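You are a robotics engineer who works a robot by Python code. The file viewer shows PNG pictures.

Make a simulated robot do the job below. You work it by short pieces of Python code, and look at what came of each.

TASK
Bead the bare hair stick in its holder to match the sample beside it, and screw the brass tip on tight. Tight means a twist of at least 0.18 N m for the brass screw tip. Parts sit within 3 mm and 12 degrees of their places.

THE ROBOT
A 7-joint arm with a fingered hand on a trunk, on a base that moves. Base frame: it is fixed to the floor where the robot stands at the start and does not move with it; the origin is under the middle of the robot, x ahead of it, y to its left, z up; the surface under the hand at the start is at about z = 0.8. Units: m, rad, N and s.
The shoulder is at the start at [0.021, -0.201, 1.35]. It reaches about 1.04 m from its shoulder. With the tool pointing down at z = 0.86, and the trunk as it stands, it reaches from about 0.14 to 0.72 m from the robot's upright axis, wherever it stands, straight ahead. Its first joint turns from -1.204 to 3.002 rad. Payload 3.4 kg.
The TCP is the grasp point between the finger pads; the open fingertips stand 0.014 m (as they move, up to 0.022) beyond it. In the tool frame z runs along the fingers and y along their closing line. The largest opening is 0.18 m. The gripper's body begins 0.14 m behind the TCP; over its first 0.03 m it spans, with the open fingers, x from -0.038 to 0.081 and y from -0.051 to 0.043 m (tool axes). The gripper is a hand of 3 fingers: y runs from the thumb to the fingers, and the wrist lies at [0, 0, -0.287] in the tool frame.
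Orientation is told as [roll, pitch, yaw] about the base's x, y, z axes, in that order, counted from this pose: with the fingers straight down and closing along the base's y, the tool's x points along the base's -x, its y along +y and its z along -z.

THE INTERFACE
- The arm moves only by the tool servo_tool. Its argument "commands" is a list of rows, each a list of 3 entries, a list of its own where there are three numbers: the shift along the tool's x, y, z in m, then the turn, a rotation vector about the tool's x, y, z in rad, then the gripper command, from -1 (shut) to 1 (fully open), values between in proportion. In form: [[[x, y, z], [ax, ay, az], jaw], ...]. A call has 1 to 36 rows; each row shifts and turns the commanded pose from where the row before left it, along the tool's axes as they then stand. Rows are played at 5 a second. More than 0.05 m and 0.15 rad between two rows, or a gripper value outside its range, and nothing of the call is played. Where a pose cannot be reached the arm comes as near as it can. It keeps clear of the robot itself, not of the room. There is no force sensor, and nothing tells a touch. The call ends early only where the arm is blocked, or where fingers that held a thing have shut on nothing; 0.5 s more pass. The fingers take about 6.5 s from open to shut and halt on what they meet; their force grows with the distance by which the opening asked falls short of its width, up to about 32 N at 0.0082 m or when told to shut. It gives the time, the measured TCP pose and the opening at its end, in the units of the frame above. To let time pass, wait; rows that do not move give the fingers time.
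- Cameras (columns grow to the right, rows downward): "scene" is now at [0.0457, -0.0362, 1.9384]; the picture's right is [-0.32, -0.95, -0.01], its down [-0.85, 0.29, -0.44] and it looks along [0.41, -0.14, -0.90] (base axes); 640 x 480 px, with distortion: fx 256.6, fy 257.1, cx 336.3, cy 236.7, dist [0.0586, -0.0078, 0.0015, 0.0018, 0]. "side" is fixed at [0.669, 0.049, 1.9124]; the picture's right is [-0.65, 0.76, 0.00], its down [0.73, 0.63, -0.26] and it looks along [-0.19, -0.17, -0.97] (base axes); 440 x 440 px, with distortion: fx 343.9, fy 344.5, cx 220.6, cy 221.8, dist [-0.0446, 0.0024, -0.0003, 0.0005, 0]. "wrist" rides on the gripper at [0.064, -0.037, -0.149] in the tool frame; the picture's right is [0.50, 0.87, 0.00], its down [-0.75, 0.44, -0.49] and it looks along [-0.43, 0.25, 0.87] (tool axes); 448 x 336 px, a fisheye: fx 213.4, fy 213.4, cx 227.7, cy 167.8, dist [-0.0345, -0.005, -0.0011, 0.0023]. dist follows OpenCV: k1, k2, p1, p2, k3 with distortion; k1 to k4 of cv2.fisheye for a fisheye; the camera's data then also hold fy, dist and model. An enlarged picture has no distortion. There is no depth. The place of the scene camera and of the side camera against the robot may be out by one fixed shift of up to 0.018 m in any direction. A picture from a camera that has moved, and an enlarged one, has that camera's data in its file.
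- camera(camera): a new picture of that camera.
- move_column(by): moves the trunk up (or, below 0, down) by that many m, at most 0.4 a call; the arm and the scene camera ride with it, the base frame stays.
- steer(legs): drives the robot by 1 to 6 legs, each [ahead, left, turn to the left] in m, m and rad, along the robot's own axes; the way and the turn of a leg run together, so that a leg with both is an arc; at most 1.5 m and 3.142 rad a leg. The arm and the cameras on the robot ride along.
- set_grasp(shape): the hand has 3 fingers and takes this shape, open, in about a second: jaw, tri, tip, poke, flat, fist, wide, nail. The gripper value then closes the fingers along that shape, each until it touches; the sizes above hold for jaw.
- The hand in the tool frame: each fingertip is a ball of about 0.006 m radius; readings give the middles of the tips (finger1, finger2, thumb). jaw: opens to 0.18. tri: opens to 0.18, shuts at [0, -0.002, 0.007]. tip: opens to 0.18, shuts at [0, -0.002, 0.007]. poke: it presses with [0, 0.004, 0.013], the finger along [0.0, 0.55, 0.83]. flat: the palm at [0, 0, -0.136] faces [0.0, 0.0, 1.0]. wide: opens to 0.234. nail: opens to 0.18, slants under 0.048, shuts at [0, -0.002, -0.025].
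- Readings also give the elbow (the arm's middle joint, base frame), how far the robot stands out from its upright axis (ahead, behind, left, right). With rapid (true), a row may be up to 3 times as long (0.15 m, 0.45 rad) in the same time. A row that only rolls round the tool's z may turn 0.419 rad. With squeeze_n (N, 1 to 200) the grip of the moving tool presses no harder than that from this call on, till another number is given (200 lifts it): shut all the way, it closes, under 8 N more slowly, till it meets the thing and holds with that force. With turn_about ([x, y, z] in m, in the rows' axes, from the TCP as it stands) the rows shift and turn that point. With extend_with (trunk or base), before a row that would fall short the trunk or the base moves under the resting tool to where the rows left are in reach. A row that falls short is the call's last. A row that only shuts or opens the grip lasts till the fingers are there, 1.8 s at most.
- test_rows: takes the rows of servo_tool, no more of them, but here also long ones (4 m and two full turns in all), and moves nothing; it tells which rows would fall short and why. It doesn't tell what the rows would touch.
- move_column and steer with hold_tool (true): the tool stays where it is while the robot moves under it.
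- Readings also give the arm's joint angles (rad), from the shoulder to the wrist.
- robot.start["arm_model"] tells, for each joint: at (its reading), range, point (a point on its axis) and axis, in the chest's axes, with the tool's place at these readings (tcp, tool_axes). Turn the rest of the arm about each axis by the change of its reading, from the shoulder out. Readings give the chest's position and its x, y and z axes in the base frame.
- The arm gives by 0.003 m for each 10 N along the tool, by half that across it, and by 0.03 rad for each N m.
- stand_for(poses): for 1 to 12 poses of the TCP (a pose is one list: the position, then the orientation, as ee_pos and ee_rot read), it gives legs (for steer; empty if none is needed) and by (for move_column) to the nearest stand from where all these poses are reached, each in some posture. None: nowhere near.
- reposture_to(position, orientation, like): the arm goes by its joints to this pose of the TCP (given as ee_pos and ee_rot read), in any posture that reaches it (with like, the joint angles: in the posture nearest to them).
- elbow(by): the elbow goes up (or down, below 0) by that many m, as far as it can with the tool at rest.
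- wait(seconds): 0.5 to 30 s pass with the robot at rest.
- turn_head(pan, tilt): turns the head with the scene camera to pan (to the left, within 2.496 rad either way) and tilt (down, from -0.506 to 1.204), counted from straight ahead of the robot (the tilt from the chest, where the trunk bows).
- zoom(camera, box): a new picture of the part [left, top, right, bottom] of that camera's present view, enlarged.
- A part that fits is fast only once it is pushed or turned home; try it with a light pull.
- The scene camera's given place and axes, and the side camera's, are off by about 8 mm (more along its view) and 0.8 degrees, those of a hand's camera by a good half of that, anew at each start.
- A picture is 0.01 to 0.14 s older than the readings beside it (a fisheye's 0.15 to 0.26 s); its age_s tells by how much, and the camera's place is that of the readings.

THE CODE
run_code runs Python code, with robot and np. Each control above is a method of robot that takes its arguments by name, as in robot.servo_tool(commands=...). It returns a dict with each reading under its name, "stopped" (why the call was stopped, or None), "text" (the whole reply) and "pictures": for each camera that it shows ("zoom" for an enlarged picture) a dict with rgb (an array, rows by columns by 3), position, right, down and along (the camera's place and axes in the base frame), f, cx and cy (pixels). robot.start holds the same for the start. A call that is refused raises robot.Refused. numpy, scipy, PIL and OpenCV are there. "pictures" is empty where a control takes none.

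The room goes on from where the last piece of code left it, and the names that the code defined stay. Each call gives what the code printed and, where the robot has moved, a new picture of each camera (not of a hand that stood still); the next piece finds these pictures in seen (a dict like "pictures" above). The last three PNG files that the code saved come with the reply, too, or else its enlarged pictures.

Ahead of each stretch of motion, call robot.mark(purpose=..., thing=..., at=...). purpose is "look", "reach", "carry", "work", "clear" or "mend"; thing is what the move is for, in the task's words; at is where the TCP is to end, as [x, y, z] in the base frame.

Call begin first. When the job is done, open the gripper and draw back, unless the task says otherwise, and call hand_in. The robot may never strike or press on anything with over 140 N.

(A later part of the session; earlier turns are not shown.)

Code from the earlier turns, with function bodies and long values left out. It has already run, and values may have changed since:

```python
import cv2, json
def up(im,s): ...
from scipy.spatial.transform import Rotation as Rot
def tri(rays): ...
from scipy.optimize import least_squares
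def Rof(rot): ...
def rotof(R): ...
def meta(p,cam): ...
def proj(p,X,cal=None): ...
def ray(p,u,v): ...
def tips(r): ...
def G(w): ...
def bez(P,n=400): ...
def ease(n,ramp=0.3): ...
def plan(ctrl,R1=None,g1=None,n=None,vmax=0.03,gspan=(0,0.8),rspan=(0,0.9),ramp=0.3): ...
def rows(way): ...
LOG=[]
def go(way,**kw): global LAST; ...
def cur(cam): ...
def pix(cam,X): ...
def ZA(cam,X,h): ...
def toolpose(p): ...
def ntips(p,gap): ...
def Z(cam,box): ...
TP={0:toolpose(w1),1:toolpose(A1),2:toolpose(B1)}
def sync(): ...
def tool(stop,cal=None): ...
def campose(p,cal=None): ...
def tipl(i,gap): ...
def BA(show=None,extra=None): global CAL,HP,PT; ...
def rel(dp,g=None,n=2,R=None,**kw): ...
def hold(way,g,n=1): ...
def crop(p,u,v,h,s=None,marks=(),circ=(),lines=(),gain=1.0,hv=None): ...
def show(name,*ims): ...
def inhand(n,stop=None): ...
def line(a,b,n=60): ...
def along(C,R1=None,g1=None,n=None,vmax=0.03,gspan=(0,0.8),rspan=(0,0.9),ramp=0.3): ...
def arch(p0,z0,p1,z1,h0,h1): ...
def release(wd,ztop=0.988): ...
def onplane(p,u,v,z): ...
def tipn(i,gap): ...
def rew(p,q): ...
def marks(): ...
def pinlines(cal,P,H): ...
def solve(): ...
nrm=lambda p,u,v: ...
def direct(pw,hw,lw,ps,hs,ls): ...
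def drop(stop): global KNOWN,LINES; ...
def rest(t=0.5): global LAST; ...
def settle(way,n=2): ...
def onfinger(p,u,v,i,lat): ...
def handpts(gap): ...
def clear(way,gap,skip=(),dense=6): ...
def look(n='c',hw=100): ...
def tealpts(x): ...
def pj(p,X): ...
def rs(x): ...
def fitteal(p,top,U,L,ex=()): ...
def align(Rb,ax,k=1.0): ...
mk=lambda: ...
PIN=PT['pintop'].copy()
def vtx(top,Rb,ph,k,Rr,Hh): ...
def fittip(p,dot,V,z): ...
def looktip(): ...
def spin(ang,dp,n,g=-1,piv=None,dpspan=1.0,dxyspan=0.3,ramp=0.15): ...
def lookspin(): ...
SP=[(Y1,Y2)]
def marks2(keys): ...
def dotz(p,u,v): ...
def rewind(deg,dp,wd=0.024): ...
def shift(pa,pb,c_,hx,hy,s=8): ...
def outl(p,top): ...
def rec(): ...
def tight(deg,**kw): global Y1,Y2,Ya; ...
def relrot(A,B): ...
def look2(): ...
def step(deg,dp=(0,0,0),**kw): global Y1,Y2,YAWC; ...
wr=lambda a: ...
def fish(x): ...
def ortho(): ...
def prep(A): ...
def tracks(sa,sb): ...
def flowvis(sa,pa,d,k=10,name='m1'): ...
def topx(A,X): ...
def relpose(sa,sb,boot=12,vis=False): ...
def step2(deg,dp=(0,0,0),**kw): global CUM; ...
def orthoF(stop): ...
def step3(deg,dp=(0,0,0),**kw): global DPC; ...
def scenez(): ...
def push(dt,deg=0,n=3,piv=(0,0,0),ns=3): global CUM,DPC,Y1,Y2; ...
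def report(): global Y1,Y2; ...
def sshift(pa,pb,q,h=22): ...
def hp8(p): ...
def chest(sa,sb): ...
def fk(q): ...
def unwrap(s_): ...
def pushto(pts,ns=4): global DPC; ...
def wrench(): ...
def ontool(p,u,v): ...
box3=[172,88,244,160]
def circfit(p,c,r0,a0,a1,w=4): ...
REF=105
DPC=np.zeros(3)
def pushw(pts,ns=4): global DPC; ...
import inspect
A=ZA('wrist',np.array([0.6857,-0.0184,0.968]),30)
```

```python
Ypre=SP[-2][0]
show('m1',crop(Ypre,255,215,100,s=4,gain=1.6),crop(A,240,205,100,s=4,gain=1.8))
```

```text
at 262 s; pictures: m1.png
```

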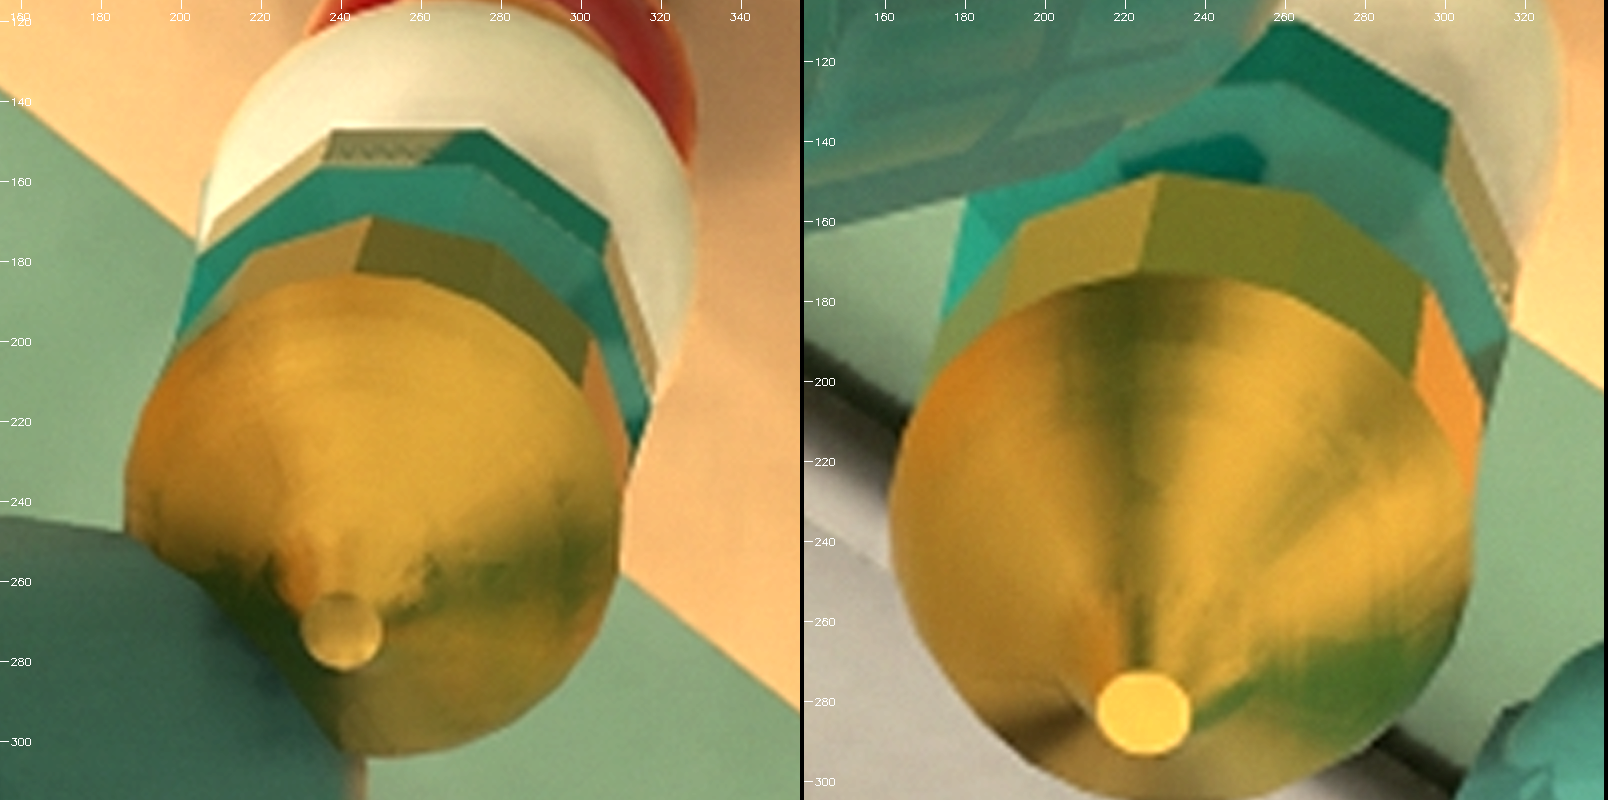

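```python
def edgeang(p,pts,z):
    P=np.array([onplane(p,u,v,z) for u,v in pts]);d=np.diff(P,axis=0)
    return np.round(np.degrees(np.arctan2(d[:,1],d[:,0])),1),np.round(np.linalg.norm(d,axis=1)*1000,2), round(float(np.degrees(np.arctan2(*(P[-1]-P[0])[[1,0]]))),1)
L=lambda x,y:(155+(x+0.5)/4-0.5,115+(y+0.5)/4-0.5)
Rr=lambda x,y:(140+(x-804+0.5)/4-0.5,105+(y+0.5)/4-0.5)
print('pre tip',edgeang(Ypre,[L(254,247),L(372,216),L(495,242),L(590,334),L(631,455)],0.962))
print('now tip',edgeang(A,[Rr(1027,220),Rr(1161,171),Rr(1311,194),Rr(1426,283),Rr(1483,412)],0.962))
print('pre teal',edgeang(Ypre,[L(485,128),L(610,222),L(662,372)],0.953))
print('now teal',edgeang(A,[Rr(1295,17),Rr(1451,110),Rr(1522,265)],0.953))
print(onplane(Ypre,*L(342,631),0.9795),onplane(A,*Rr(1143,713),0.9795))
```

```text
pre tip (array([ -43.3,  -70.1, -103.3, -130.8]), array([4.07, 4.1 , 4.34, 4.35]), -87.9)
now tip (array([ -39.1,  -69.7, -101.3, -130. ]), array([4.12, 4.21, 4.13, 4.28]), -85.5)
pre teal (array([ -95.6, -130.1]), array([5.33, 5.6 ]), -113.3)
now teal (array([ -93.4, -128.8]), array([5.31, 5.32]), -111.1)
[ 0.6887 -0.0159  0.9795] [ 0.6853 -0.0194  0.9795]
at 262 s; pictures: none, as the robot has not moved
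```

```python
for s_ in range(90,111):
    c_,r_=LOG[s_-1]
    print(s_,r_['time'],'cmd',c_['p'],'ee',r_['ee_pos'],r_['ee_rot'],'q',r_['joint angles'],'th',r_['fingertips'][2],'chest',r_['chest position'],r_['chest axes'][2],r_['chest axes'][0][1],r_['stopped'])
RP={};CH={}
for s_ in range(106,111):
    RP[s_]=relpose(105,s_,boot=3);CH[s_]=chest(105,s_)
```

```text
90 222.6 cmd [ 0.6843 -0.0121  0.974 ] ee [0.6859, -0.0179, 0.9741] [-0.001, -0.004, -3.073] q [1.037, -0.024, -0.738, 1.082, 0.646, -1.906, 2.196] th [0.0006, -0.018, 0.0069] chest [0.0061, -0.0031, 1.3484] [0.0078, -0.0019, 1.0] 0.0 None
91 224.1 cmd [ 0.6862 -0.0285  0.9725] ee [0.6855, -0.0294, 0.9743] [-0.003, -0.004, -3.071] q [1.033, 0.007, -0.745, 1.107, 0.668, -1.906, 2.192] th [-0.0002, -0.0213, 0.0075] chest [0.0058, -0.002, 1.3489] [0.0075, -0.0014, 1.0] 0.0001 None
92 226.4 cmd [ 0.6877 -0.0381  0.9721] ee [0.6884, -0.0304, 0.9734] [-0.007, -0.001, -3.069] q [1.038, 0.012, -0.742, 1.096, 0.672, -1.897, 2.178] th [-0.0002, -0.0213, 0.0075] chest [0.0057, 0.0027, 1.3485] [0.0074, 0.0017, 1.0] 0.0001 None
Traceback (most recent call last):
  File "code175", line 3, in <module>
    print(s_,r_['time'],'cmd',c_['p'],'ee',r_['ee_pos'],r_['ee_rot'],'q',r_['joint angles'],'th',r_['fingertips'][2],'chest',r_['chest position'],r_['chest axes'][2],r_['chest axes'][0][1],r_['stopped'])
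                              ~~^^^^^
KeyError: 'p'
at 262 s; pictures: none, as the robot has not moved
```

```python
for s_ in range(93,111):
    c_,r_=LOG[s_-1]
    print(s_,r_['time'],'cmd',c_.get('p'),'ee',r_['ee_pos'],r_['ee_rot'],'q',r_['joint angles'],'th',r_['fingertips'][2],'chest',r_['chest position'],r_['chest axes'][2],r_['chest axes'][0][1],r_['stopped'])
RP={};CH={}
for s_ in range(106,111):
    RP[s_]=relpose(105,s_,boot=3);CH[s_]=chest(105,s_)
```

```text
93 226.9 cmd None ee [0.6892, -0.0293, 0.9744] [-0.006, -0.002, -3.067] q [1.037, 0.012, -0.742, 1.096, 0.672, -1.897, 2.18] th [0.0, -0.0196, 0.0073] chest [0.0056, 0.003, 1.349] [0.0075, 0.0021, 1.0] 0.0001 None
94 228.0 cmd [ 0.6913 -0.0287  0.9734] ee [0.6947, -0.0299, 0.9728] [-0.005, 0.002, -3.071] q [1.047, 0.007, -0.744, 1.072, 0.67, -1.885, 2.175] th [-0.0001, -0.0186, 0.0066] chest [0.0073, 0.0011, 1.3492] [0.0083, 0.0021, 1.0] 0.0 None
95 229.8 cmd [ 0.6934 -0.0343  0.9723] ee [0.6927, -0.049, 0.9735] [0.005, -0.001, -3.076] q [1.044, 0.021, -0.742, 1.082, 0.663, -1.897, 2.169] th [0.0001, -0.0144, 0.0067] chest [0.0057, -0.0046, 1.3495] [0.0076, -0.0039, 1.0] -0.0001 None
96 232.6 cmd [ 0.6709 -0.0394  0.9725] ee [0.6723, -0.0357, 0.974] [0.003, -0.001, -3.075] q [0.986, 0.023, -0.721, 1.199, 0.641, -1.953, 2.213] th [-0.0005, -0.0187, 0.0069] chest [0.0056, -0.004, 1.3493] [0.0076, -0.0022, 1.0] 0.0 None
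97 235.0 cmd [ 0.6881 -0.0307  0.9731] ee [0.6896, -0.0297, 0.9743] [-0.001, 0.0, -3.071] q [1.035, -0.005, -0.731, 1.089, 0.648, -1.902, 2.18] th [-0.0003, -0.0197, 0.0079] chest [0.0064, -0.0015, 1.348] [0.0077, -0.0007, 1.0] 0.0001 None
98 236.8 cmd [ 0.6902 -0.0415  0.9732] ee [0.692, -0.0334, 0.9736] [-0.007, 0.001, -3.066] q [1.037, 0.019, -0.744, 1.1, 0.677, -1.894, 2.176] th [0.0006, -0.0235, 0.0082] chest [0.0056, 0.0027, 1.3487] [0.0074, 0.0024, 1.0] 0.0001 None
99 238.3 cmd [ 0.7084 -0.0339  0.9725] ee [0.7091, -0.0469, 0.9722] [0.001, 0.0, -3.076] q [1.087, 0.0, -0.757, 0.976, 0.677, -1.843, 2.135] th [0.0, -0.0174, 0.0065] chest [0.0061, -0.0032, 1.348] [0.0078, -0.0022, 1.0] 0.0 None
100 240.8 cmd [ 0.67   -0.0348  0.9706] ee [0.6706, -0.0378, 0.9723] [0.001, 0.0, 3.141] q [0.977, 0.021, -0.709, 1.204, 0.627, -1.957, 2.276] th [0.0, -0.0174, 0.0065] chest [0.0057, -0.0033, 1.348] [0.0076, -0.0022, 1.0] 0.0 None
101 242.8 cmd [ 0.6852 -0.0357  0.9735] ee [0.6776, -0.0339, 0.9729] [0.0, -0.015, -3.125] q [1.018, 0.002, -0.719, 1.108, 0.644, -1.925, 2.234] th [-0.0002, -0.0191, 0.008] chest [0.0008, -0.0032, 1.3488] [0.0039, -0.0016, 1.0] 0.0 None
102 244.7 cmd [ 0.6934 -0.0374  0.9711] ee [0.7045, -0.0408, 0.9746] [0.001, -0.001, 3.14] q [1.072, -0.016, -0.726, 0.998, 0.641, -1.868, 2.206] th [-0.0001, -0.0174, 0.0062] chest [0.0062, -0.0018, 1.3495] [0.0078, -0.0022, 1.0] 0.0 None
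103 248.1 cmd [ 0.6936 -0.0413  0.9725] ee [0.6782, -0.0378, 0.9735] [0.001, -0.022, -3.113] q [1.033, 0.005, -0.731, 1.075, 0.663, -1.915, 2.213] th [-0.0012, -0.0198, 0.0063] chest [-0.0022, -0.001, 1.3495] [0.0014, -0.0017, 1.0] 0.0 None
104 250.3 cmd [ 0.6897 -0.0384  0.9724] ee [0.6791, -0.0373, 0.9717] [-0.001, -0.036, -3.092] q [1.059, -0.007, -0.738, 1.009, 0.681, -1.894, 2.171] th [-0.0001, -0.0198, 0.0082] chest [-0.0066, -0.0007, 1.3484] [-0.0024, -0.0006, 1.0] 0.0 None
105 252.8 cmd [ 0.6432 -0.0324  0.9715] ee [0.6708, -0.0369, 0.9739] [0.001, 0.0, 3.139] q [0.977, 0.019, -0.705, 1.204, 0.623, -1.96, 2.274] th [0.0, -0.0188, 0.0068] chest [0.0054, -0.0041, 1.3489] [0.0076, -0.0023, 1.0] 0.0 None
106 255.8 cmd [ 0.7007 -0.0417  0.9765] ee [0.6788, -0.0386, 0.9784] [-0.001, -0.04, -3.1] q [1.061, -0.002, -0.738, 1.035, 0.689, -1.915, 2.19] th [-0.0001, -0.0202, 0.0082] chest [-0.0046, -0.0011, 1.3478] [-0.0008, -0.0012, 1.0] 0.0 None
107 257.4 cmd [ 0.6785 -0.035   0.9752] ee [0.6785, -0.0351, 0.9782] [-0.004, -0.04, -3.103] q [1.063, -0.005, -0.738, 1.026, 0.689, -1.911, 2.192] th [0.0001, -0.0178, 0.0072] chest [-0.006, -0.0016, 1.3476] [-0.0013, -0.0009, 1.0] 0.0 None
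108 259.2 cmd [ 0.6768 -0.0327  0.9758] ee [0.6783, -0.0346, 0.9777] [-0.002, -0.039, -3.106] q [1.066, -0.014, -0.742, 1.014, 0.684, -1.908, 2.196] th [-0.0006, -0.0165, 0.0071] chest [-0.0054, -0.0023, 1.3472] [-0.0016, -0.0019, 1.0] 0.0 None
109 261.0 cmd [ 0.678  -0.0292  0.9768] ee [0.6783, -0.0326, 0.978] [0.004, -0.04, -3.108] q [1.07, -0.021, -0.745, 1.005, 0.681, -1.906, 2.201] th [-0.0006, -0.0165, 0.0071] chest [-0.0066, -0.0041, 1.3482] [-0.0017, -0.0032, 1.0] 0.0 None
110 262.4 cmd [ 0.6786 -0.0264  0.977 ] ee [0.7015, -0.0287, 0.9759] [0.002, 0.0, 3.139] q [1.077, -0.028, -0.744, 1.002, 0.654, -1.869, 2.231] th [0.0001, -0.019, 0.0074] chest [0.0067, -0.0028, 1.3483] [0.0079, -0.0018, 1.0] 0.0 None
105 -> 106 n 75 rot mrad [ 1.37 40.1  44.24] +- [0.23 0.14 0.12] shift mm [ 7.8  -1.35  4.42]
trunk 105 106 n 213 shift at TCP mm [-6.96  0.35  4.45] rot mrad [ 1.84 -3.63  1.21] med res 2.45
105 -> 107 n 86 rot mrad [ 3.85 40.21 42.27] +- [0.14 0.18 0.01] shift mm [7.62 1.72 3.69]
trunk 105 107 n 214 shift at TCP mm [-7.4   0.52  4.74] rot mrad [ 1.82 -3.85  1.3 ] med res 2.66
105 -> 108 n 79 rot mrad [ 0.62 40.13 38.31] +- [0.16 0.21 0.06] shift mm [7.66 3.46 3.53]
trunk 105 108 n 214 shift at TCP mm [-7.7  -0.37  5.06] rot mrad [ 2.57 -3.96  1.07] med res 2.57
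105 -> 109 n 81 rot mrad [-3.05 40.3  34.73] +- [0.1  0.11 0.14] shift mm [7.8  4.68 3.65]
trunk 105 109 n 215 shift at TCP mm [-7.74 -1.46  5.07] rot mrad [ 3.45 -3.97  0.79] med res 2.46
105 -> 110 n 53 rot mrad [-0.3   0.03 -0.23] +- [0.25 0.4  0.16] shift mm [31.1  10.19  2.72]
trunk 105 110 n 213 shift at TCP mm [ 0.31  0.38 -1.17] rot mrad [-0.32  0.42  0.09] med res 0.26
at 262 s; pictures: none, as the robot has not moved
```

```python
AM=robot.start['arm_model']
def fkj(q):
    R=np.eye(3);t=np.zeros(3);ax=[];pt=[]
    for i in range(7):
        a=R@np.array(AM['axis'][i]);a/=np.linalg.norm(a);p=R@np.array(AM['point'][i])+t;ax.append(a);pt.append(p)
        dR=Rot.from_rotvec(a*(q[i]-AM['at'][i])).as_matrix();R=dR@R;t=dR@(t-p)+p
    return R@np.array(AM['tcp'])+t,R@np.array(AM['tool_axes']).T,np.array(ax),np.array(pt)
Q={s:np.array(LOG[s-1][1]['joint angles']) for s in range(100,111)}
Rch=np.array(LOG[109][1]['chest axes']).T
DP={106:LOG[105][0]['p']-TP[105][0]}
for s in range(107,111): DP[s]=DP[s-1]+LOG[s-1][0]['p']-TP[s-1][0]
print(DP,DPC)
pa,Ra_,_,_=fkj(Q[105]);pb,Rb_,_,_=fkj(Q[110]);print('fk shift',Rch@(pb-pa)*1000,Rot.from_matrix(Rb_@Ra_.T).as_rotvec()*1000)
def Jac(q,off=np.zeros(3)):
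    p,R,ax,pt=fkj(q);p=p+R@off
    return np.r_[Rch@np.cross(ax,p-pt).T,Rch@ax.T]
np.set_printoptions(linewidth=150)
for s in range(106,110):
    q=Q[110].copy();tgt=pb+Rch.T@(DP[s]-DP[110])
    for it in range(5):
        p,R,_,_=fkj(q);q=q+np.linalg.pinv(Jac(q))@np.r_[Rch@(tgt-p),Rch@Rot.from_matrix(Rb_@R.T).as_rotvec()]
    print(s,'dq mrad',np.round((Q[s]-q)*1000,1))
J=Jac(Q[108],np.array([0.004,-0.017,0.007]));print(np.round(J,3));print('null',np.linalg.svd(J)[2][-1])
```

```text
{106: array([ 0.031 , -0.005 ,  0.0035]), 107: array([ 0.032 , -0.003 ,  0.0025]), 108: array([0.032 , 0.0011, 0.0025]), 109: array([0.032 , 0.0056, 0.0025]), 110: array([0.032 , 0.0106, 0.0025])} [0.032  0.0106 0.0025]
fk shift [30.4136 10.092   3.7045] [ 0.7172 -1.1579  0.2801]
106 dq mrad [ -3.1  -3.3  -5.7  -3.3  33.  -30.1 -31.5]
107 dq mrad [ -4.6  -1.3  -2.8  -1.   33.  -32.4 -28.6]
108 dq mrad [ -4.3  -3.2  -4.2  -5.8  28.6 -32.1 -27.7]
109 dq mrad [ -3.4  -2.1  -4.3  -6.5  26.3 -33.3 -26.2]
[[ 0.384  0.162  0.085  0.067 -0.161  0.233  0.017]
 [ 0.003 -0.768  0.011  0.26   0.233  0.181 -0.003]
 [ 0.664 -0.087  0.152  0.287 -0.046 -0.    -0.001]
 [ 0.    -0.49   0.872  0.34   0.76   0.613 -0.049]
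 [-1.    -0.004  0.012 -0.734  0.582 -0.79  -0.01 ]
 [ 0.004 -0.872 -0.49   0.587  0.288 -0.023 -0.999]]
null [ 0.1591  0.2734 -0.5696  0.1258  0.6651  0.1583  0.3037]
at 262 s; pictures: none, as the robot has not moved
```

```python
print([p[0]['stop'] for p in SP])
SPD={p[0]['stop']:p for p in SP}
def tipcrop(s,h=85,sc=3):
    p=SPD[s][0];q=proj(p,[0.6857,-0.0184,0.962]);im=crop(p,q[0],q[1],h,s=sc,gain=1.6);cv2.putText(im,str(s),(40,60),0,1,(255,255,0),2);return im
ks=[s for s in (101,103,104,105,106,107) if s in SPD]
show('m1',*[tipcrop(s) for s in ks[:3]]);show('m2',*[tipcrop(s) for s in ks[3:]])
```

```text
[48, 49, 50, 51, 52, 54, 55, 56, 58, 59, 60, 61, 62, 64, 65, 66, 67, 69, 70, 71, 72, 73, 74, 75, 75, 78, 79, 80, 81, 82, 83, 84, 85, 86, 87, 88, 89, 90, 91, 92, 93, 94, 95, 96, 97, 98, 99, 100, 101, 102, 103, 104, 105, 106, 107, 108, 109, 110]
at 262 s; pictures: m1.png, m2.png
```

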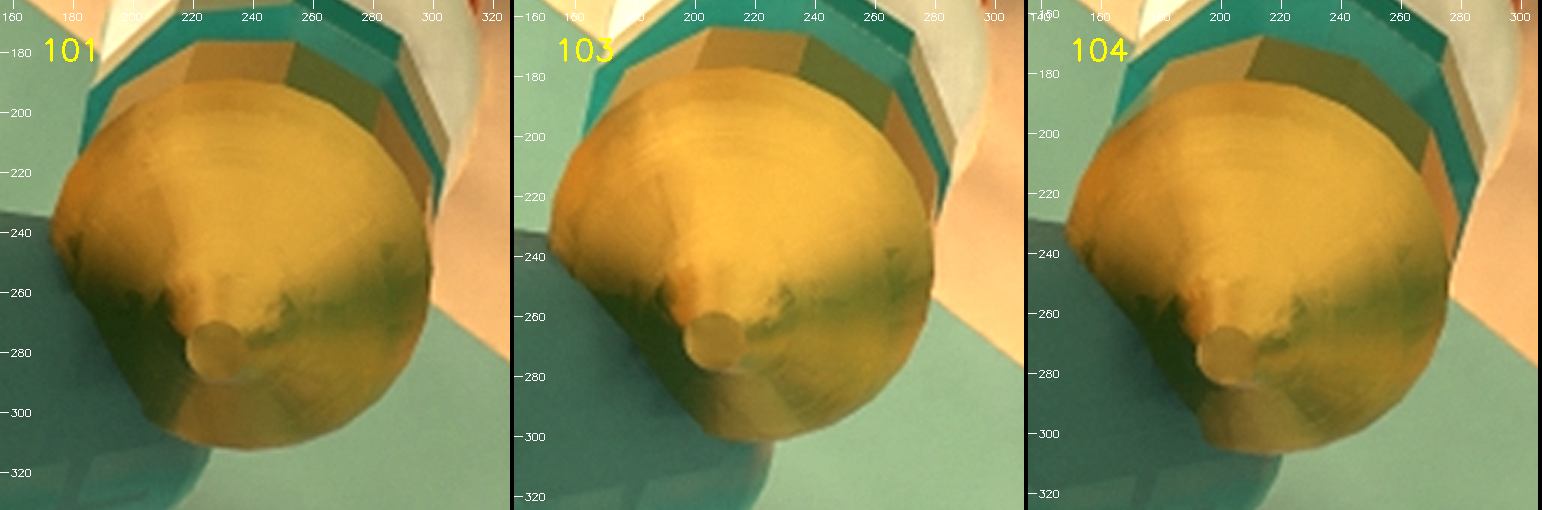

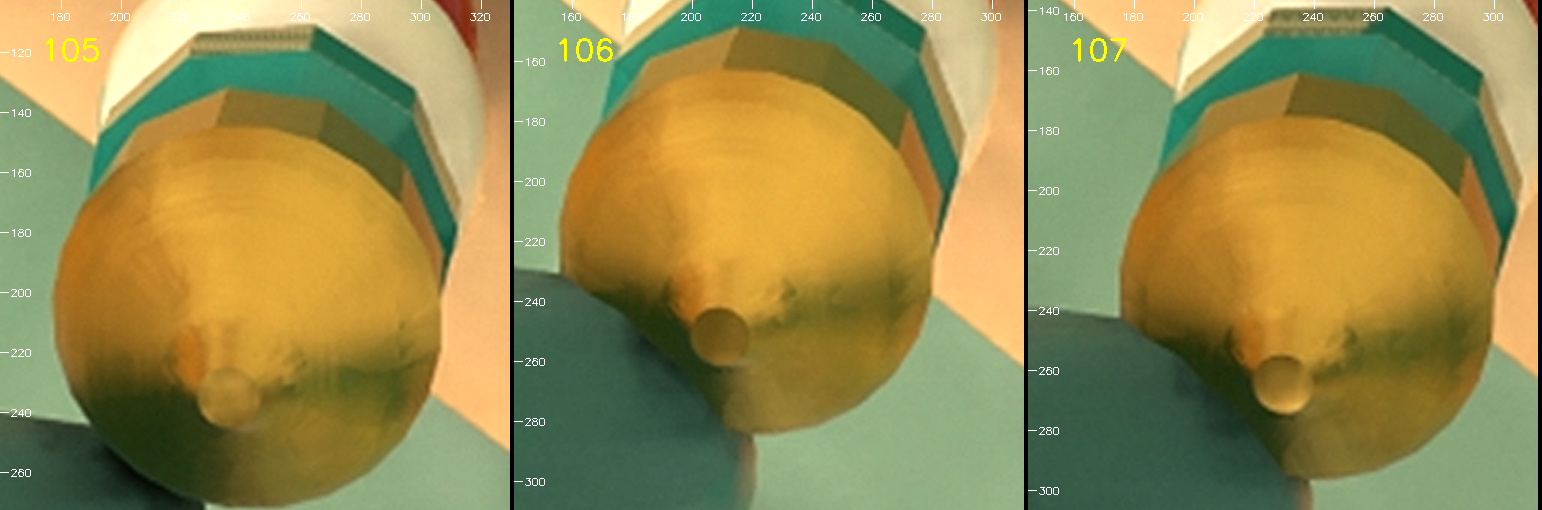

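```python
def fromcrop(s,x,y,h=85,sc=3):
    p=SPD[s][0];q=proj(p,[0.6857,-0.0184,0.962]);return int(q[0]-h)+(x+0.5)/sc-0.5,int(q[1]-h)+(y+0.5)/sc-0.5
DOT={101:fromcrop(101,216,350),103:fromcrop(103,715-514,341),104:fromcrop(104,1227-1028,356),105:fromcrop(105,230,398),106:fromcrop(106,720-514,337),107:fromcrop(107,1282-1028,384),108:(237.7,270.5),109:L(342,631)}
for s,d in DOT.items():
    top=onplane(SPD[s][0],*d,0.9795);o,Rt,_=tool(s);th=np.array(LOG[s-1][1]['fingertips'][2]);thw=o+Rt@th
    base=np.array([0.6857,-0.0185,0.88]);ax=top+(base-top)*(0.9795-thw[2])/(0.9795-0.88)
    print(s,'top',top,'thumb',thw,'thumb-axis mm',np.round((thw-ax)*1000,1),'axis in tool',np.round(Rt.T@(ax-o)*1000,1))
ims=[]
for s in (104,109,110):
    p=SPD[s][0];o,Rt,_=tool(s);thw=o+Rt@np.array(LOG[s-1][1]['fingertips'][2]);q=proj(p,thw);oc,_=campose(p);rr=p['f']*0.006/np.linalg.norm(thw-oc)
    ims.append(crop(p,200,270,110,s=2,gain=1.6,circ=[(*q,rr)],marks=[q]))
show('m1',*ims)
show('m2',SPD[104][1]['rgb'],SPD[109][1]['rgb'])
```

```text
101 top [ 0.6876 -0.0171  0.9795] thumb [ 0.6762 -0.0148  0.963 ] thumb-axis mm [-11.1   2.6   0. ] axis in tool [ 10.9 -16.3   7.8]
103 top [ 0.6878 -0.0166  0.9795] thumb [ 0.6758 -0.0163  0.9661] thumb-axis mm [-11.7   0.5   0. ] axis in tool [ 10.5 -19.    6. ]
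104 top [ 0.6875 -0.017   0.9795] thumb [ 0.6766 -0.0171  0.9626] thumb-axis mm [-10.6   0.1   0. ] axis in tool [ 10.4 -19.2   7.8]
105 top [ 0.6852 -0.0189  0.9795] thumb [ 0.6697 -0.018   0.9662] thumb-axis mm [-15.6   0.8   0. ] axis in tool [ 15.6 -18.    6.8]
106 top [ 0.688  -0.0169  0.9795] thumb [ 0.6763 -0.0168  0.968 ] thumb-axis mm [-11.5   0.3   0. ] axis in tool [ 11.3 -19.4   7.7]
107 top [ 0.6873 -0.0194  0.9795] thumb [ 0.6759 -0.0189  0.9687] thumb-axis mm [-11.2   0.5   0. ] axis in tool [ 11.3 -16.9   6.7]
108 top [ 0.6881 -0.0179  0.9795] thumb [ 0.6765 -0.0173  0.9697] thumb-axis mm [-11.3   0.6   0. ] axis in tool [ 10.7 -15.5   6.7]
109 top [ 0.6887 -0.0159  0.9795] thumb [ 0.6772 -0.0149  0.9699] thumb-axis mm [-11.2   1.2   0. ] axis in tool [ 10.5 -14.9   6.7]
at 262 s; pictures: m1.png, m2.png
```

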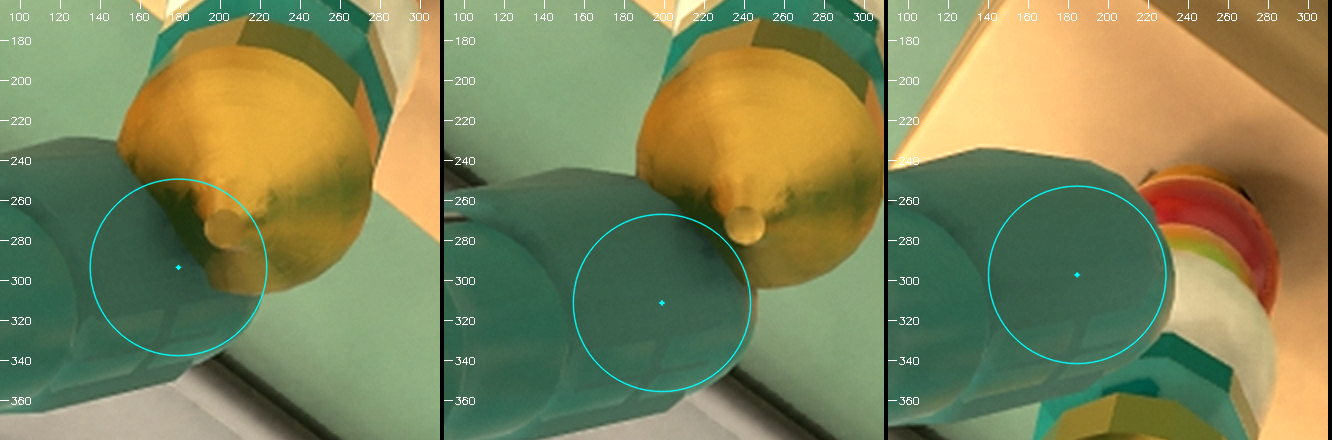

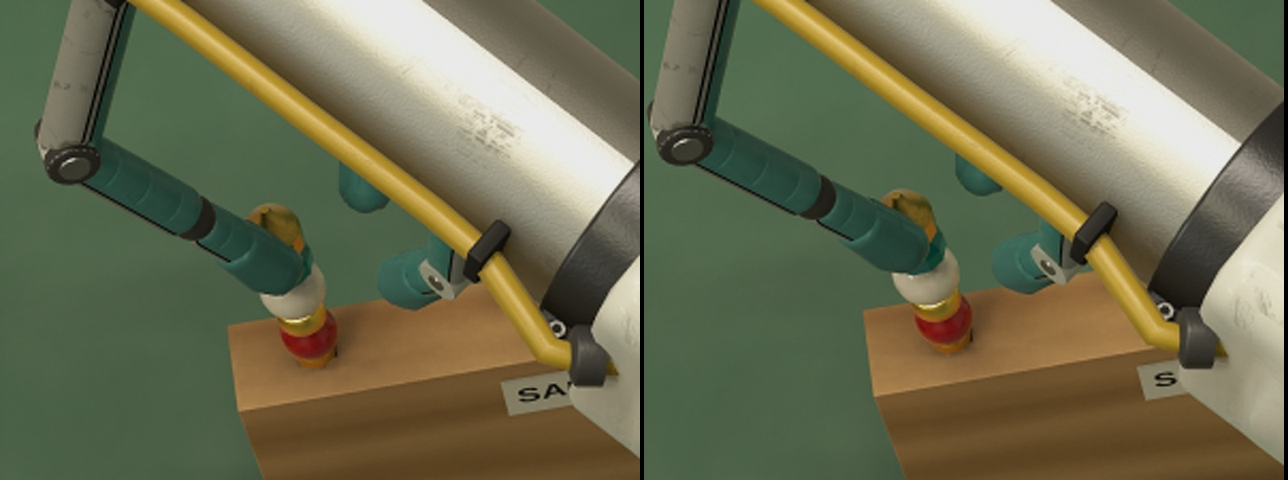

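```python
import io,contextlib
def quiet(f,*a,**k):
    with contextlib.redirect_stdout(io.StringIO()): return f(*a,**k)
def dcmd(s):
    c_=LOG[s-1][0]
    if 'p' not in c_: return np.zeros(3)
    return c_['p']-TP[s-1][0]
DATA={}
for ref,ss in ((90,(91,92,93,94,95)),(96,(97,98,99)),(100,(101,102)),(102,(103,104,105)),(105,(106,107,108,109,110))):
    acc=np.zeros(3)
    for s in ss:
        acc=acc+dcmd(s);f=quiet(relpose,ref,s,boot=2);r_=LOG[s-1][1];DATA[s]=(ref,f[3:]-acc,f[:3])
        print(ref,s,'cmd',np.round(acc*1e3,1),'defl',np.round((f[3:]-acc)*1e3,1),'rot',np.round(f[:3]*1e3,1),'chest',np.round((np.array(r_['chest position'])-[0.006,-0.0031,1.3487])*1e3,1),np.round((np.array(r_['chest axes'][2][:2])-[0.0077,-0.0021])*1e3,1),r_['robot x, y, heading'])
print('start',robot.start['chest position'],robot.start['chest axes'][2],robot.start['elbow'],robot.start['ee_pos'])
for s in range(1,48,2):
    r_=LOG[s-1][1];print(s,r_['chest position'],r_['chest axes'][2],r_['elbow'],r_['ee_pos'],LOG[s-1][0].get('p'))
```

```text
90 91 cmd [  0.9 -12.5  -0.8] defl [-0.9  0.7  0.8] rot [ 1.  -2.5  1.2] chest [-0.2  1.1  0.2] [-0.2  0.7] [0.0013, -0.0005, 0.001]
90 92 cmd [  5.  -21.2  -1.4] defl [-1.2  8.1  1.8] rot [ 5.5 -1.8  6.4] chest [-0.3  5.8 -0.2] [-0.3  3.8] [0.0013, -0.0005, 0.001]
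90 93 cmd [  5.  -21.2  -1.4] defl [-1.3  9.1  1.7] rot [ 3.2 -4.6  3.7] chest [-0.4  6.1  0.3] [-0.2  4.2] [0.0013, -0.0005, 0.001]
90 94 cmd [  7.9 -20.3  -1.4] defl [1.2 8.1 1.3] rot [ 2.6 -5.8  0.5] chest [1.3 4.2 0.5] [0.6 4.2] [0.0013, -0.0005, 0.001]
90 95 cmd [  7.5 -25.3  -1.7] defl [-0.2 -5.2  1.8] rot [-7.5 -7.9 -4.4] chest [-0.3 -1.5  0.8] [-0.1 -1.8] [0.0013, -0.0005, 0.001]
96 97 cmd [17.3  3.4 -0.4] defl [0.5 3.2 0.7] rot [ 2.9 -0.9  2.9] chest [ 0.4  1.6 -0.7] [0.  1.4] [0.0013, -0.0005, 0.001]
96 98 cmd [ 18.5 -10.1  -0.8] defl [ 0.9 11.7  0.9] rot [ 8.6 -1.7  7.3] chest [-0.4  5.8  0. ] [-0.3  4.5] [0.0013, -0.0004, 0.001]
96 99 cmd [ 36.6 -11.7  -0.8] defl [ 1.6  0.5 -1.9] rot [ 0.6 -0.8  1.4] chest [ 0.1 -0.1 -0.7] [ 0.1 -0.1] [0.0013, -0.0003, 0.001]
100 101 cmd [16.   0.7  0.6] defl [-8.9  2.  -0.3] rot [ 0.9 15.3 17.6] chest [-5.2 -0.1  0.1] [-3.8  0.5] [0.0012, -0.0005, 0.001]
100 102 cmd [32.6 -2.9  0.7] defl [ 2.3 -0.8  1.1] rot [0.2 0.  0.3] chest [0.2 1.3 0.8] [ 0.1 -0.1] [0.0013, -0.0005, 0.001]
102 103 cmd [-10.1  -1.1  -0.1] defl [-16.7   3.4  -1.4] rot [ 0.5 23.5 28.1] chest [-8.2  2.1  0.8] [-6.3  0.4] [0.0011, -0.0005, 0.001]
102 104 cmd [ 1.9 -3.4 -0.1] defl [-27.3   6.1  -1.9] rot [ 3.5 37.4 49.8] chest [-12.6   2.4  -0.3] [-10.1   1.5] [0.0012, -0.0005, 0.001]
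102 105 cmd [-32.8   1.1   0.6] defl [-1.   2.3 -1.3] rot [ 0.1 -0.7 -0.1] chest [-0.6 -1.   0.2] [-0.1 -0.2] [0.0013, -0.0005, 0.001]
105 106 cmd [31.  -5.   3.5] defl [-23.2   3.6   1. ] rot [ 1.4 40.1 44.2] chest [-10.6   2.   -0.9] [-8.5  0.9] [0.0012, -0.0005, 0.001]
105 107 cmd [32.  -3.   2.5] defl [-24.4   4.7   1.2] rot [ 3.8 40.2 42.3] chest [-12.    1.5  -1.1] [-9.   1.2] [0.0012, -0.0005, 0.001]
105 108 cmd [32.   1.1  2.5] defl [-24.3   2.4   1.1] rot [ 0.6 40.1 38.3] chest [-11.4   0.8  -1.5] [-9.3  0.2] [0.0012, -0.0005, 0.001]
105 109 cmd [32.   5.6  2.5] defl [-24.2  -0.9   1.2] rot [-3.  40.3 34.7] chest [-12.6  -1.   -0.5] [-9.4 -1.1] [0.0012, -0.0005, 0.001]
105 110 cmd [32.  10.6  2.5] defl [-0.9 -0.4  0.3] rot [-0.3  0.  -0.2] chest [ 0.7  0.3 -0.4] [0.2 0.3] [0.0013, -0.0006, 0.001]
start [0.003, -0.0087, 1.3499] [0.005, -0.0063, 1.0] [-0.0313, -0.5789, 1.4015] [0.3333, -0.5518, 1.1541]
1 [0.0053, -0.005, 1.3503] [0.0069, -0.0033, 1.0] [0.317, -0.3737, 1.1763] [0.5005, -0.0549, 0.8777] [ 0.5024 -0.0555  0.875 ]
3 [0.0053, -0.0048, 1.3503] [0.0069, -0.0032, 1.0] [0.3123, -0.3649, 1.1553] [0.5042, -0.0521, 0.8201] [ 0.5023 -0.0513  0.8183]
5 [0.0059, -0.0034, 1.3504] [0.0078, -0.0024, 1.0] [0.3922, -0.2436, 1.2575] [0.6864, -0.0196, 0.9831] [ 0.6858 -0.0179  0.9834]
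7 [0.0067, -0.0033, 1.3483] [0.0079, -0.0024, 1.0] [0.3878, -0.2406, 1.2338] [0.6856, -0.0201, 0.925] [ 0.6863 -0.0194  0.925 ]
9 [0.0047, -0.0058, 1.3499] [0.007, -0.0029, 1.0] [0.3266, -0.3277, 1.1524] [0.516, -0.0161, 0.8243] [ 0.5163 -0.0155  0.822 ]
11 [0.0048, -0.0058, 1.3499] [0.0071, -0.003, 1.0] [0.3444, -0.339, 1.1871] [0.5251, -0.0205, 0.9016] [ 0.6858 -0.0189  0.9855]
13 [0.0047, -0.0058, 1.3499] [0.0071, -0.0029, 1.0] [0.3307, -0.3341, 1.1645] [0.5182, -0.0212, 0.8384] [ 0.5169 -0.0193  0.838 ]
15 [0.0042, -0.0034, 1.3476] [0.0064, -0.0028, 1.0] [0.3266, -0.324, 1.1497] [0.5188, -0.0186, 0.7847] [ 0.5175 -0.0182  0.7815]
17 [0.0056, -0.0029, 1.3495] [0.007, -0.0029, 1.0] [0.3281, -0.3271, 1.15] [0.5172, -0.0215, 0.7942] [ 0.5169 -0.0181  0.7949]
19 [0.0071, -0.0038, 1.349] [0.0079, -0.0023, 1.0] [0.3929, -0.241, 1.2425] [0.6887, -0.0192, 0.9505] [ 0.687  -0.0185  0.9491]
21 [0.007, -0.0038, 1.349] [0.0078, -0.0024, 1.0] [0.3901, -0.243, 1.2433] [0.6859, -0.0205, 0.9499] None
23 [0.007, -0.0038, 1.3493] [0.0078, -0.0024, 1.0] [0.3867, -0.2284, 1.2269] [0.687, -0.0187, 0.9069] [ 0.6871 -0.0181  0.9047]
25 [0.0059, -0.0042, 1.3481] [0.0072, -0.0032, 1.0] [0.3261, -0.3405, 1.1593] [0.5595, -0.0666, 0.7924] [ 0.5557 -0.0663  0.7905]
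27 [0.0051, -0.0033, 1.3473] [0.0079, -0.0023, 1.0] [0.3901, -0.2407, 1.2416] [0.6876, -0.0192, 0.9533] [ 0.6858 -0.0186  0.9505]
29 [0.0051, -0.0034, 1.3473] [0.008, -0.0024, 1.0] [0.388, -0.238, 1.2357] [0.686, -0.019, 0.9366] [ 0.6843 -0.0181  0.9366]
31 [0.0051, -0.0032, 1.3473] [0.0079, -0.0023, 1.0] [0.3853, -0.2357, 1.2279] [0.6879, -0.018, 0.9131] [ 0.6854 -0.0179  0.9125]
33 [0.0046, -0.0016, 1.3481] [0.0064, -0.0018, 1.0] [0.3606, -0.155, 1.1709] [0.6431, 0.065, 0.7839] [0.6411 0.0659 0.7812]
35 [0.0059, -0.0021, 1.3482] [0.0076, -0.0016, 1.0] [0.3678, -0.1635, 1.1751] [0.6428, 0.0626, 0.7915] None
37 [0.0072, -0.0034, 1.3493] [0.0079, -0.0025, 1.0] [0.3912, -0.2431, 1.243] [0.6826, -0.0177, 0.9527] [ 0.6821 -0.0151  0.9522]
39 [0.0073, -0.0034, 1.3493] [0.0079, -0.0024, 1.0] [0.3897, -0.2309, 1.2403] [0.6846, -0.0174, 0.9394] [ 0.6836 -0.0156  0.9413]
41 [0.0072, -0.0034, 1.3493] [0.0079, -0.0024, 1.0] [0.3884, -0.2321, 1.2373] [0.6826, -0.0174, 0.9332] [ 0.6825 -0.0145  0.9313]
43 [0.0052, -0.0055, 1.348] [0.0068, -0.0042, 1.0] [0.267, -0.4416, 1.169] [0.5197, -0.1947, 0.7829] [ 0.5211 -0.1941  0.7802]
45 [0.0057, -0.0031, 1.3491] [0.0079, -0.0023, 1.0] [0.3901, -0.2434, 1.2491] [0.6858, -0.019, 0.9513] [ 0.6854 -0.0185  0.9525]
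47 [0.0055, -0.0031, 1.3491] [0.0077, -0.0023, 1.0] [0.3897, -0.2392, 1.243] [0.6877, -0.0203, 0.9468] [ 0.6868 -0.0201  0.9451]
at 262 s; pictures: none, as the robot has not moved
```

```python
def facet(p,dbg=False):
    im=cv2.GaussianBlur(p['rgb'].astype(np.float32),(0,0),0.8);R_,G_,B_=im[...,0],im[...,1],im[...,2]
    sc=(R_-0.72*G_)/(G_+10)            # >0 brass, <0 teal
    br=((sc>0)&(B_<0.55*G_)).astype(np.uint8)
    q=proj(p,[0.686,-0.018,0.968]);n,lab=cv2.connectedComponents(cv2.morphologyEx(br,cv2.MORPH_OPEN,np.ones((5,5))))
    y0,x0=int(q[1]),int(q[0]);w=lab[max(0,y0-45):y0+10,max(0,x0-30):x0+30].ravel();w=w[w>0]
    if len(w)==0: return None
    m=(lab==np.bincount(w).argmax()).astype(np.uint8);c=max(cv2.findContours(m,0,1)[0],key=len)[:,0].astype(float)
    cen=proj(p,[0.686,-0.018,0.962]);up=cen-proj(p,[0.686,-0.018,0.972]);up/=np.linalg.norm(up)
    M=cv2.moments(m);cm=np.array([M['m10'],M['m01']])/M['m00'];P=[]
    for a in c:
        d=a-cm;d/=np.linalg.norm(d)
        if d@up<0.45: continue
        ts=np.arange(-3,4.1,0.5);v=np.array([cv2.getRectSubPix(sc,(1,1),tuple(a+t*d))[0,0] for t in ts]);o_=cv2.getRectSubPix(im,(1,1),tuple(a+4*d))[0,0]
        if v[0]<0.1 or v[-1]>-0.15: continue
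        mid=(v[0]+v[-1])/2;i=np.argmax(v<mid);t=ts[i-1]+0.5*(v[i-1]-mid)/(v[i-1]-v[i]);P.append(onplane(p,*(a+t*d),0.962)[:2]*1000)
    if len(P)<30: return None
    P=np.array(P);best=None
    def res(x):
        d=P-x[:2];a=(np.arctan2(d[:,1],d[:,0])-x[2]+np.pi/12)%(np.pi/6)-np.pi/12;return np.r_[np.linalg.norm(d,axis=1)*np.cos(a)-x[3],(x[3]-7.75)]
    c0=least_squares(lambda x:np.linalg.norm(P-x,axis=1)-7.85,onplane(p,*cm,0.966)[:2]*1000,loss='soft_l1',f_scale=0.1).x
    for ph in np.radians(np.arange(0,30,6)):
        s_=least_squares(res,[*c0,ph,7.75],loss='cauchy',f_scale=0.04)
        if best is None or s_.cost<best.cost: best=s_
    return np.degrees(best.x[2])%30,best.x[:2],len(P),np.median(np.abs(best.fun))
for s in sorted(SPD):
    if s<64: continue
    try: r=facet(SPD[s][0] if s!=110 else A)
    except Exception as e: r=None
    r_=LOG[s-1][1]
    print(s,r_['time'],r_['shape'],'gap',r_['finger_gap'],'yaw',round(np.degrees(r_['ee_rot'][2]),1),'z',r_['ee_pos'][2],'|',None if r is None else (round(r[0],1),np.round(r[1],1),r[2],round(r[3],3)))
```

```text
64 157.8 nail gap 0.0123 yaw -25.7 z 0.944 | (np.float64(6.1), array([685.7, -18.3]), 45, np.float64(0.008))
65 161.5 nail gap 0.0119 yaw -131.0 z 0.9428 | (np.float64(21.5), array([686.1, -19.6]), 72, np.float64(0.006))
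66 164.8 nail gap 0.0116 yaw 144.3 z 0.9418 | None
67 170.4 nail gap 0.0238 yaw 115.1 z 0.943 | (np.float64(28.7), array([685.6, -18.9]), 95, np.float64(0.015))
69 176.6 nail gap 0.0134 yaw -19.9 z 0.9434 | (np.float64(14.8), array([684.8, -19.6]), 40, np.float64(0.005))
70 180.3 nail gap 0.0142 yaw -125.1 z 0.9429 | (np.float64(3.7), array([685. , -19.1]), 71, np.float64(0.007))
71 181.8 nail gap 0.0142 yaw -140.0 z 0.9429 | (np.float64(23.4), array([686. , -18.9]), 55, np.float64(0.004))
72 183.7 nail gap 0.0123 yaw -160.4 z 0.9411 | (np.float64(27.1), array([685.3, -15.8]), 101, np.float64(0.006))
73 185.4 nail gap 0.0219 yaw -160.1 z 0.9412 | (np.float64(28.5), array([686.3, -16.9]), 49, np.float64(0.004))
74 186.4 nail gap 0.0218 yaw -160.1 z 0.9411 | (np.float64(28.7), array([686.6, -16.8]), 55, np.float64(0.008))
75 187.3 nail gap 0.0333 yaw -160.1 z 0.9411 | (np.float64(29.1), array([686. , -17.7]), 130, np.float64(0.011))
78 200.8 tri gap 0.0256 yaw -122.1 z 0.9716 | (np.float64(28.4), array([685.3, -18.1]), 99, np.float64(0.011))
79 202.2 tri gap 0.02 yaw -122.2 z 0.9751 | (np.float64(2.3), array([685.1, -20. ]), 52, np.float64(0.007))
80 204.4 tri gap 0.0185 yaw -142.0 z 0.9729 | (np.float64(19.8), array([684.5, -18.6]), 54, np.float64(0.006))
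81 206.7 tri gap 0.0 yaw -162.1 z 0.9759 | None
82 208.6 tri gap 0.038 yaw -162.1 z 0.9773 | (np.float64(22.9), array([685.8, -18.8]), 98, np.float64(0.013))
83 210.4 tri gap 0.0226 yaw -153.2 z 0.9741 | (np.float64(22.4), array([685.7, -18.4]), 108, np.float64(0.016))
84 212.5 tri gap 0.0116 yaw -153.2 z 0.9719 | None
85 213.7 tri gap 0.0123 yaw -162.1 z 0.9714 | None
86 214.2 tri gap 0.0123 yaw -162.0 z 0.9713 | None
87 216.2 tri gap 0.0055 yaw -166.8 z 0.97 | (np.float64(1.8), array([686.7, -21.1]), 58, np.float64(0.006))
88 217.4 tri gap 0.0199 yaw -167.1 z 0.9711 | (np.float64(1.7), array([686.1, -17.2]), 107, np.float64(0.014))
89 221.1 tri gap 0.0034 yaw -175.8 z 0.9759 | None
90 222.6 tri gap 0.0235 yaw -176.1 z 0.9741 | (np.float64(2.2), array([685.9, -17.2]), 45, np.float64(0.007))
91 224.1 tri gap 0.0249 yaw -176.0 z 0.9743 | None
92 226.4 tri gap 0.0252 yaw -175.8 z 0.9734 | None
93 226.9 tri gap 0.0252 yaw -175.7 z 0.9744 | None
94 228.0 tri gap 0.0242 yaw -176.0 z 0.9728 | None
95 229.8 tri gap 0.023 yaw -176.2 z 0.9735 | (np.float64(1.8), array([685., -18.]), 49, np.float64(0.009))
96 232.6 tri gap 0.0242 yaw -176.2 z 0.974 | (np.float64(1.8), array([685.2, -18.1]), 113, np.float64(0.012))
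97 235.0 tri gap 0.0245 yaw -176.0 z 0.9743 | None
98 236.8 tri gap 0.0263 yaw -175.7 z 0.9736 | (np.float64(1.6), array([686.8, -19.5]), 34, np.float64(0.008))
99 238.3 tri gap 0.025 yaw -176.2 z 0.9722 | None
100 240.8 tri gap 0.025 yaw 180.0 z 0.9723 | (np.float64(1.3), array([684., -19.]), 113, np.float64(0.009))
101 242.8 tri gap 0.0238 yaw -179.0 z 0.9729 | (np.float64(0.3), array([687.2, -17.4]), 116, np.float64(0.011))
102 244.7 tri gap 0.0243 yaw 179.9 z 0.9746 | None
103 248.1 tri gap 0.0251 yaw -178.4 z 0.9735 | (np.float64(27.2), array([687.4, -16.7]), 122, np.float64(0.011))
104 250.3 tri gap 0.0254 yaw -177.2 z 0.9717 | (np.float64(18.4), array([687. , -17.2]), 123, np.float64(0.01))
105 252.8 tri gap 0.0245 yaw 179.9 z 0.9739 | (np.float64(21.9), array([684.9, -18.8]), 129, np.float64(0.011))
106 255.8 tri gap 0.0249 yaw -177.6 z 0.9784 | (np.float64(21.9), array([687.5, -17. ]), 123, np.float64(0.01))
107 257.4 tri gap 0.0242 yaw -177.8 z 0.9782 | (np.float64(21.6), array([686.8, -19.6]), 123, np.float64(0.01))
108 259.2 tri gap 0.0236 yaw -178.0 z 0.9777 | (np.float64(19.3), array([687.6, -18.1]), 106, np.float64(0.014))
109 261.0 tri gap 0.0236 yaw -178.1 z 0.978 | (np.float64(18.9), array([688.3, -16.2]), 101, np.float64(0.016))
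110 262.4 tri gap 0.0229 yaw 179.9 z 0.9759 | (np.float64(21.2), array([685.3, -19.4]), 78, np.float64(0.006))
at 262 s; pictures: none, as the robot has not moved
```

```python
def topview(p,z,cen=(0.6857,-0.0184),half=0.014,N=380,gain=1.7):
    g=np.linspace(half,-half,N);X,Y=np.meshgrid(g,g,indexing='ij');P=np.stack([cen[0]+X,cen[1]+Y,np.full_like(X,z)],-1)
    o,Rc=campose(p);x=(P-o)@Rc;u=(p['cx']+p['f']*x[...,0]/x[...,2]).astype(np.float32);v=(p['cy']+p['f']*x[...,1]/x[...,2]).astype(np.float32)
    im=np.clip(cv2.remap(np.ascontiguousarray(p['rgb']),u,v,cv2.INTER_CUBIC).astype(float)*gain,0,255).astype(np.uint8);cv2.putText(im,str(p['stop']),(10,30),0,1,(255,255,0),2);return im
rows_=[[67,70,71,75],[78,80,82,83],[88,96,100,101],[103,104,105,109]]
from PIL import Image
Image.fromarray(np.vstack([np.hstack([topview(SPD[s][0],0.957) for s in r]) for r in rows_[:2]])).save('m1.png')
Image.fromarray(np.vstack([np.hstack([topview(SPD[s][0],0.957) for s in r]) for r in rows_[2:]])).save('m2.png')
```

```text
at 262 s; pictures: m1.png, m2.png
```

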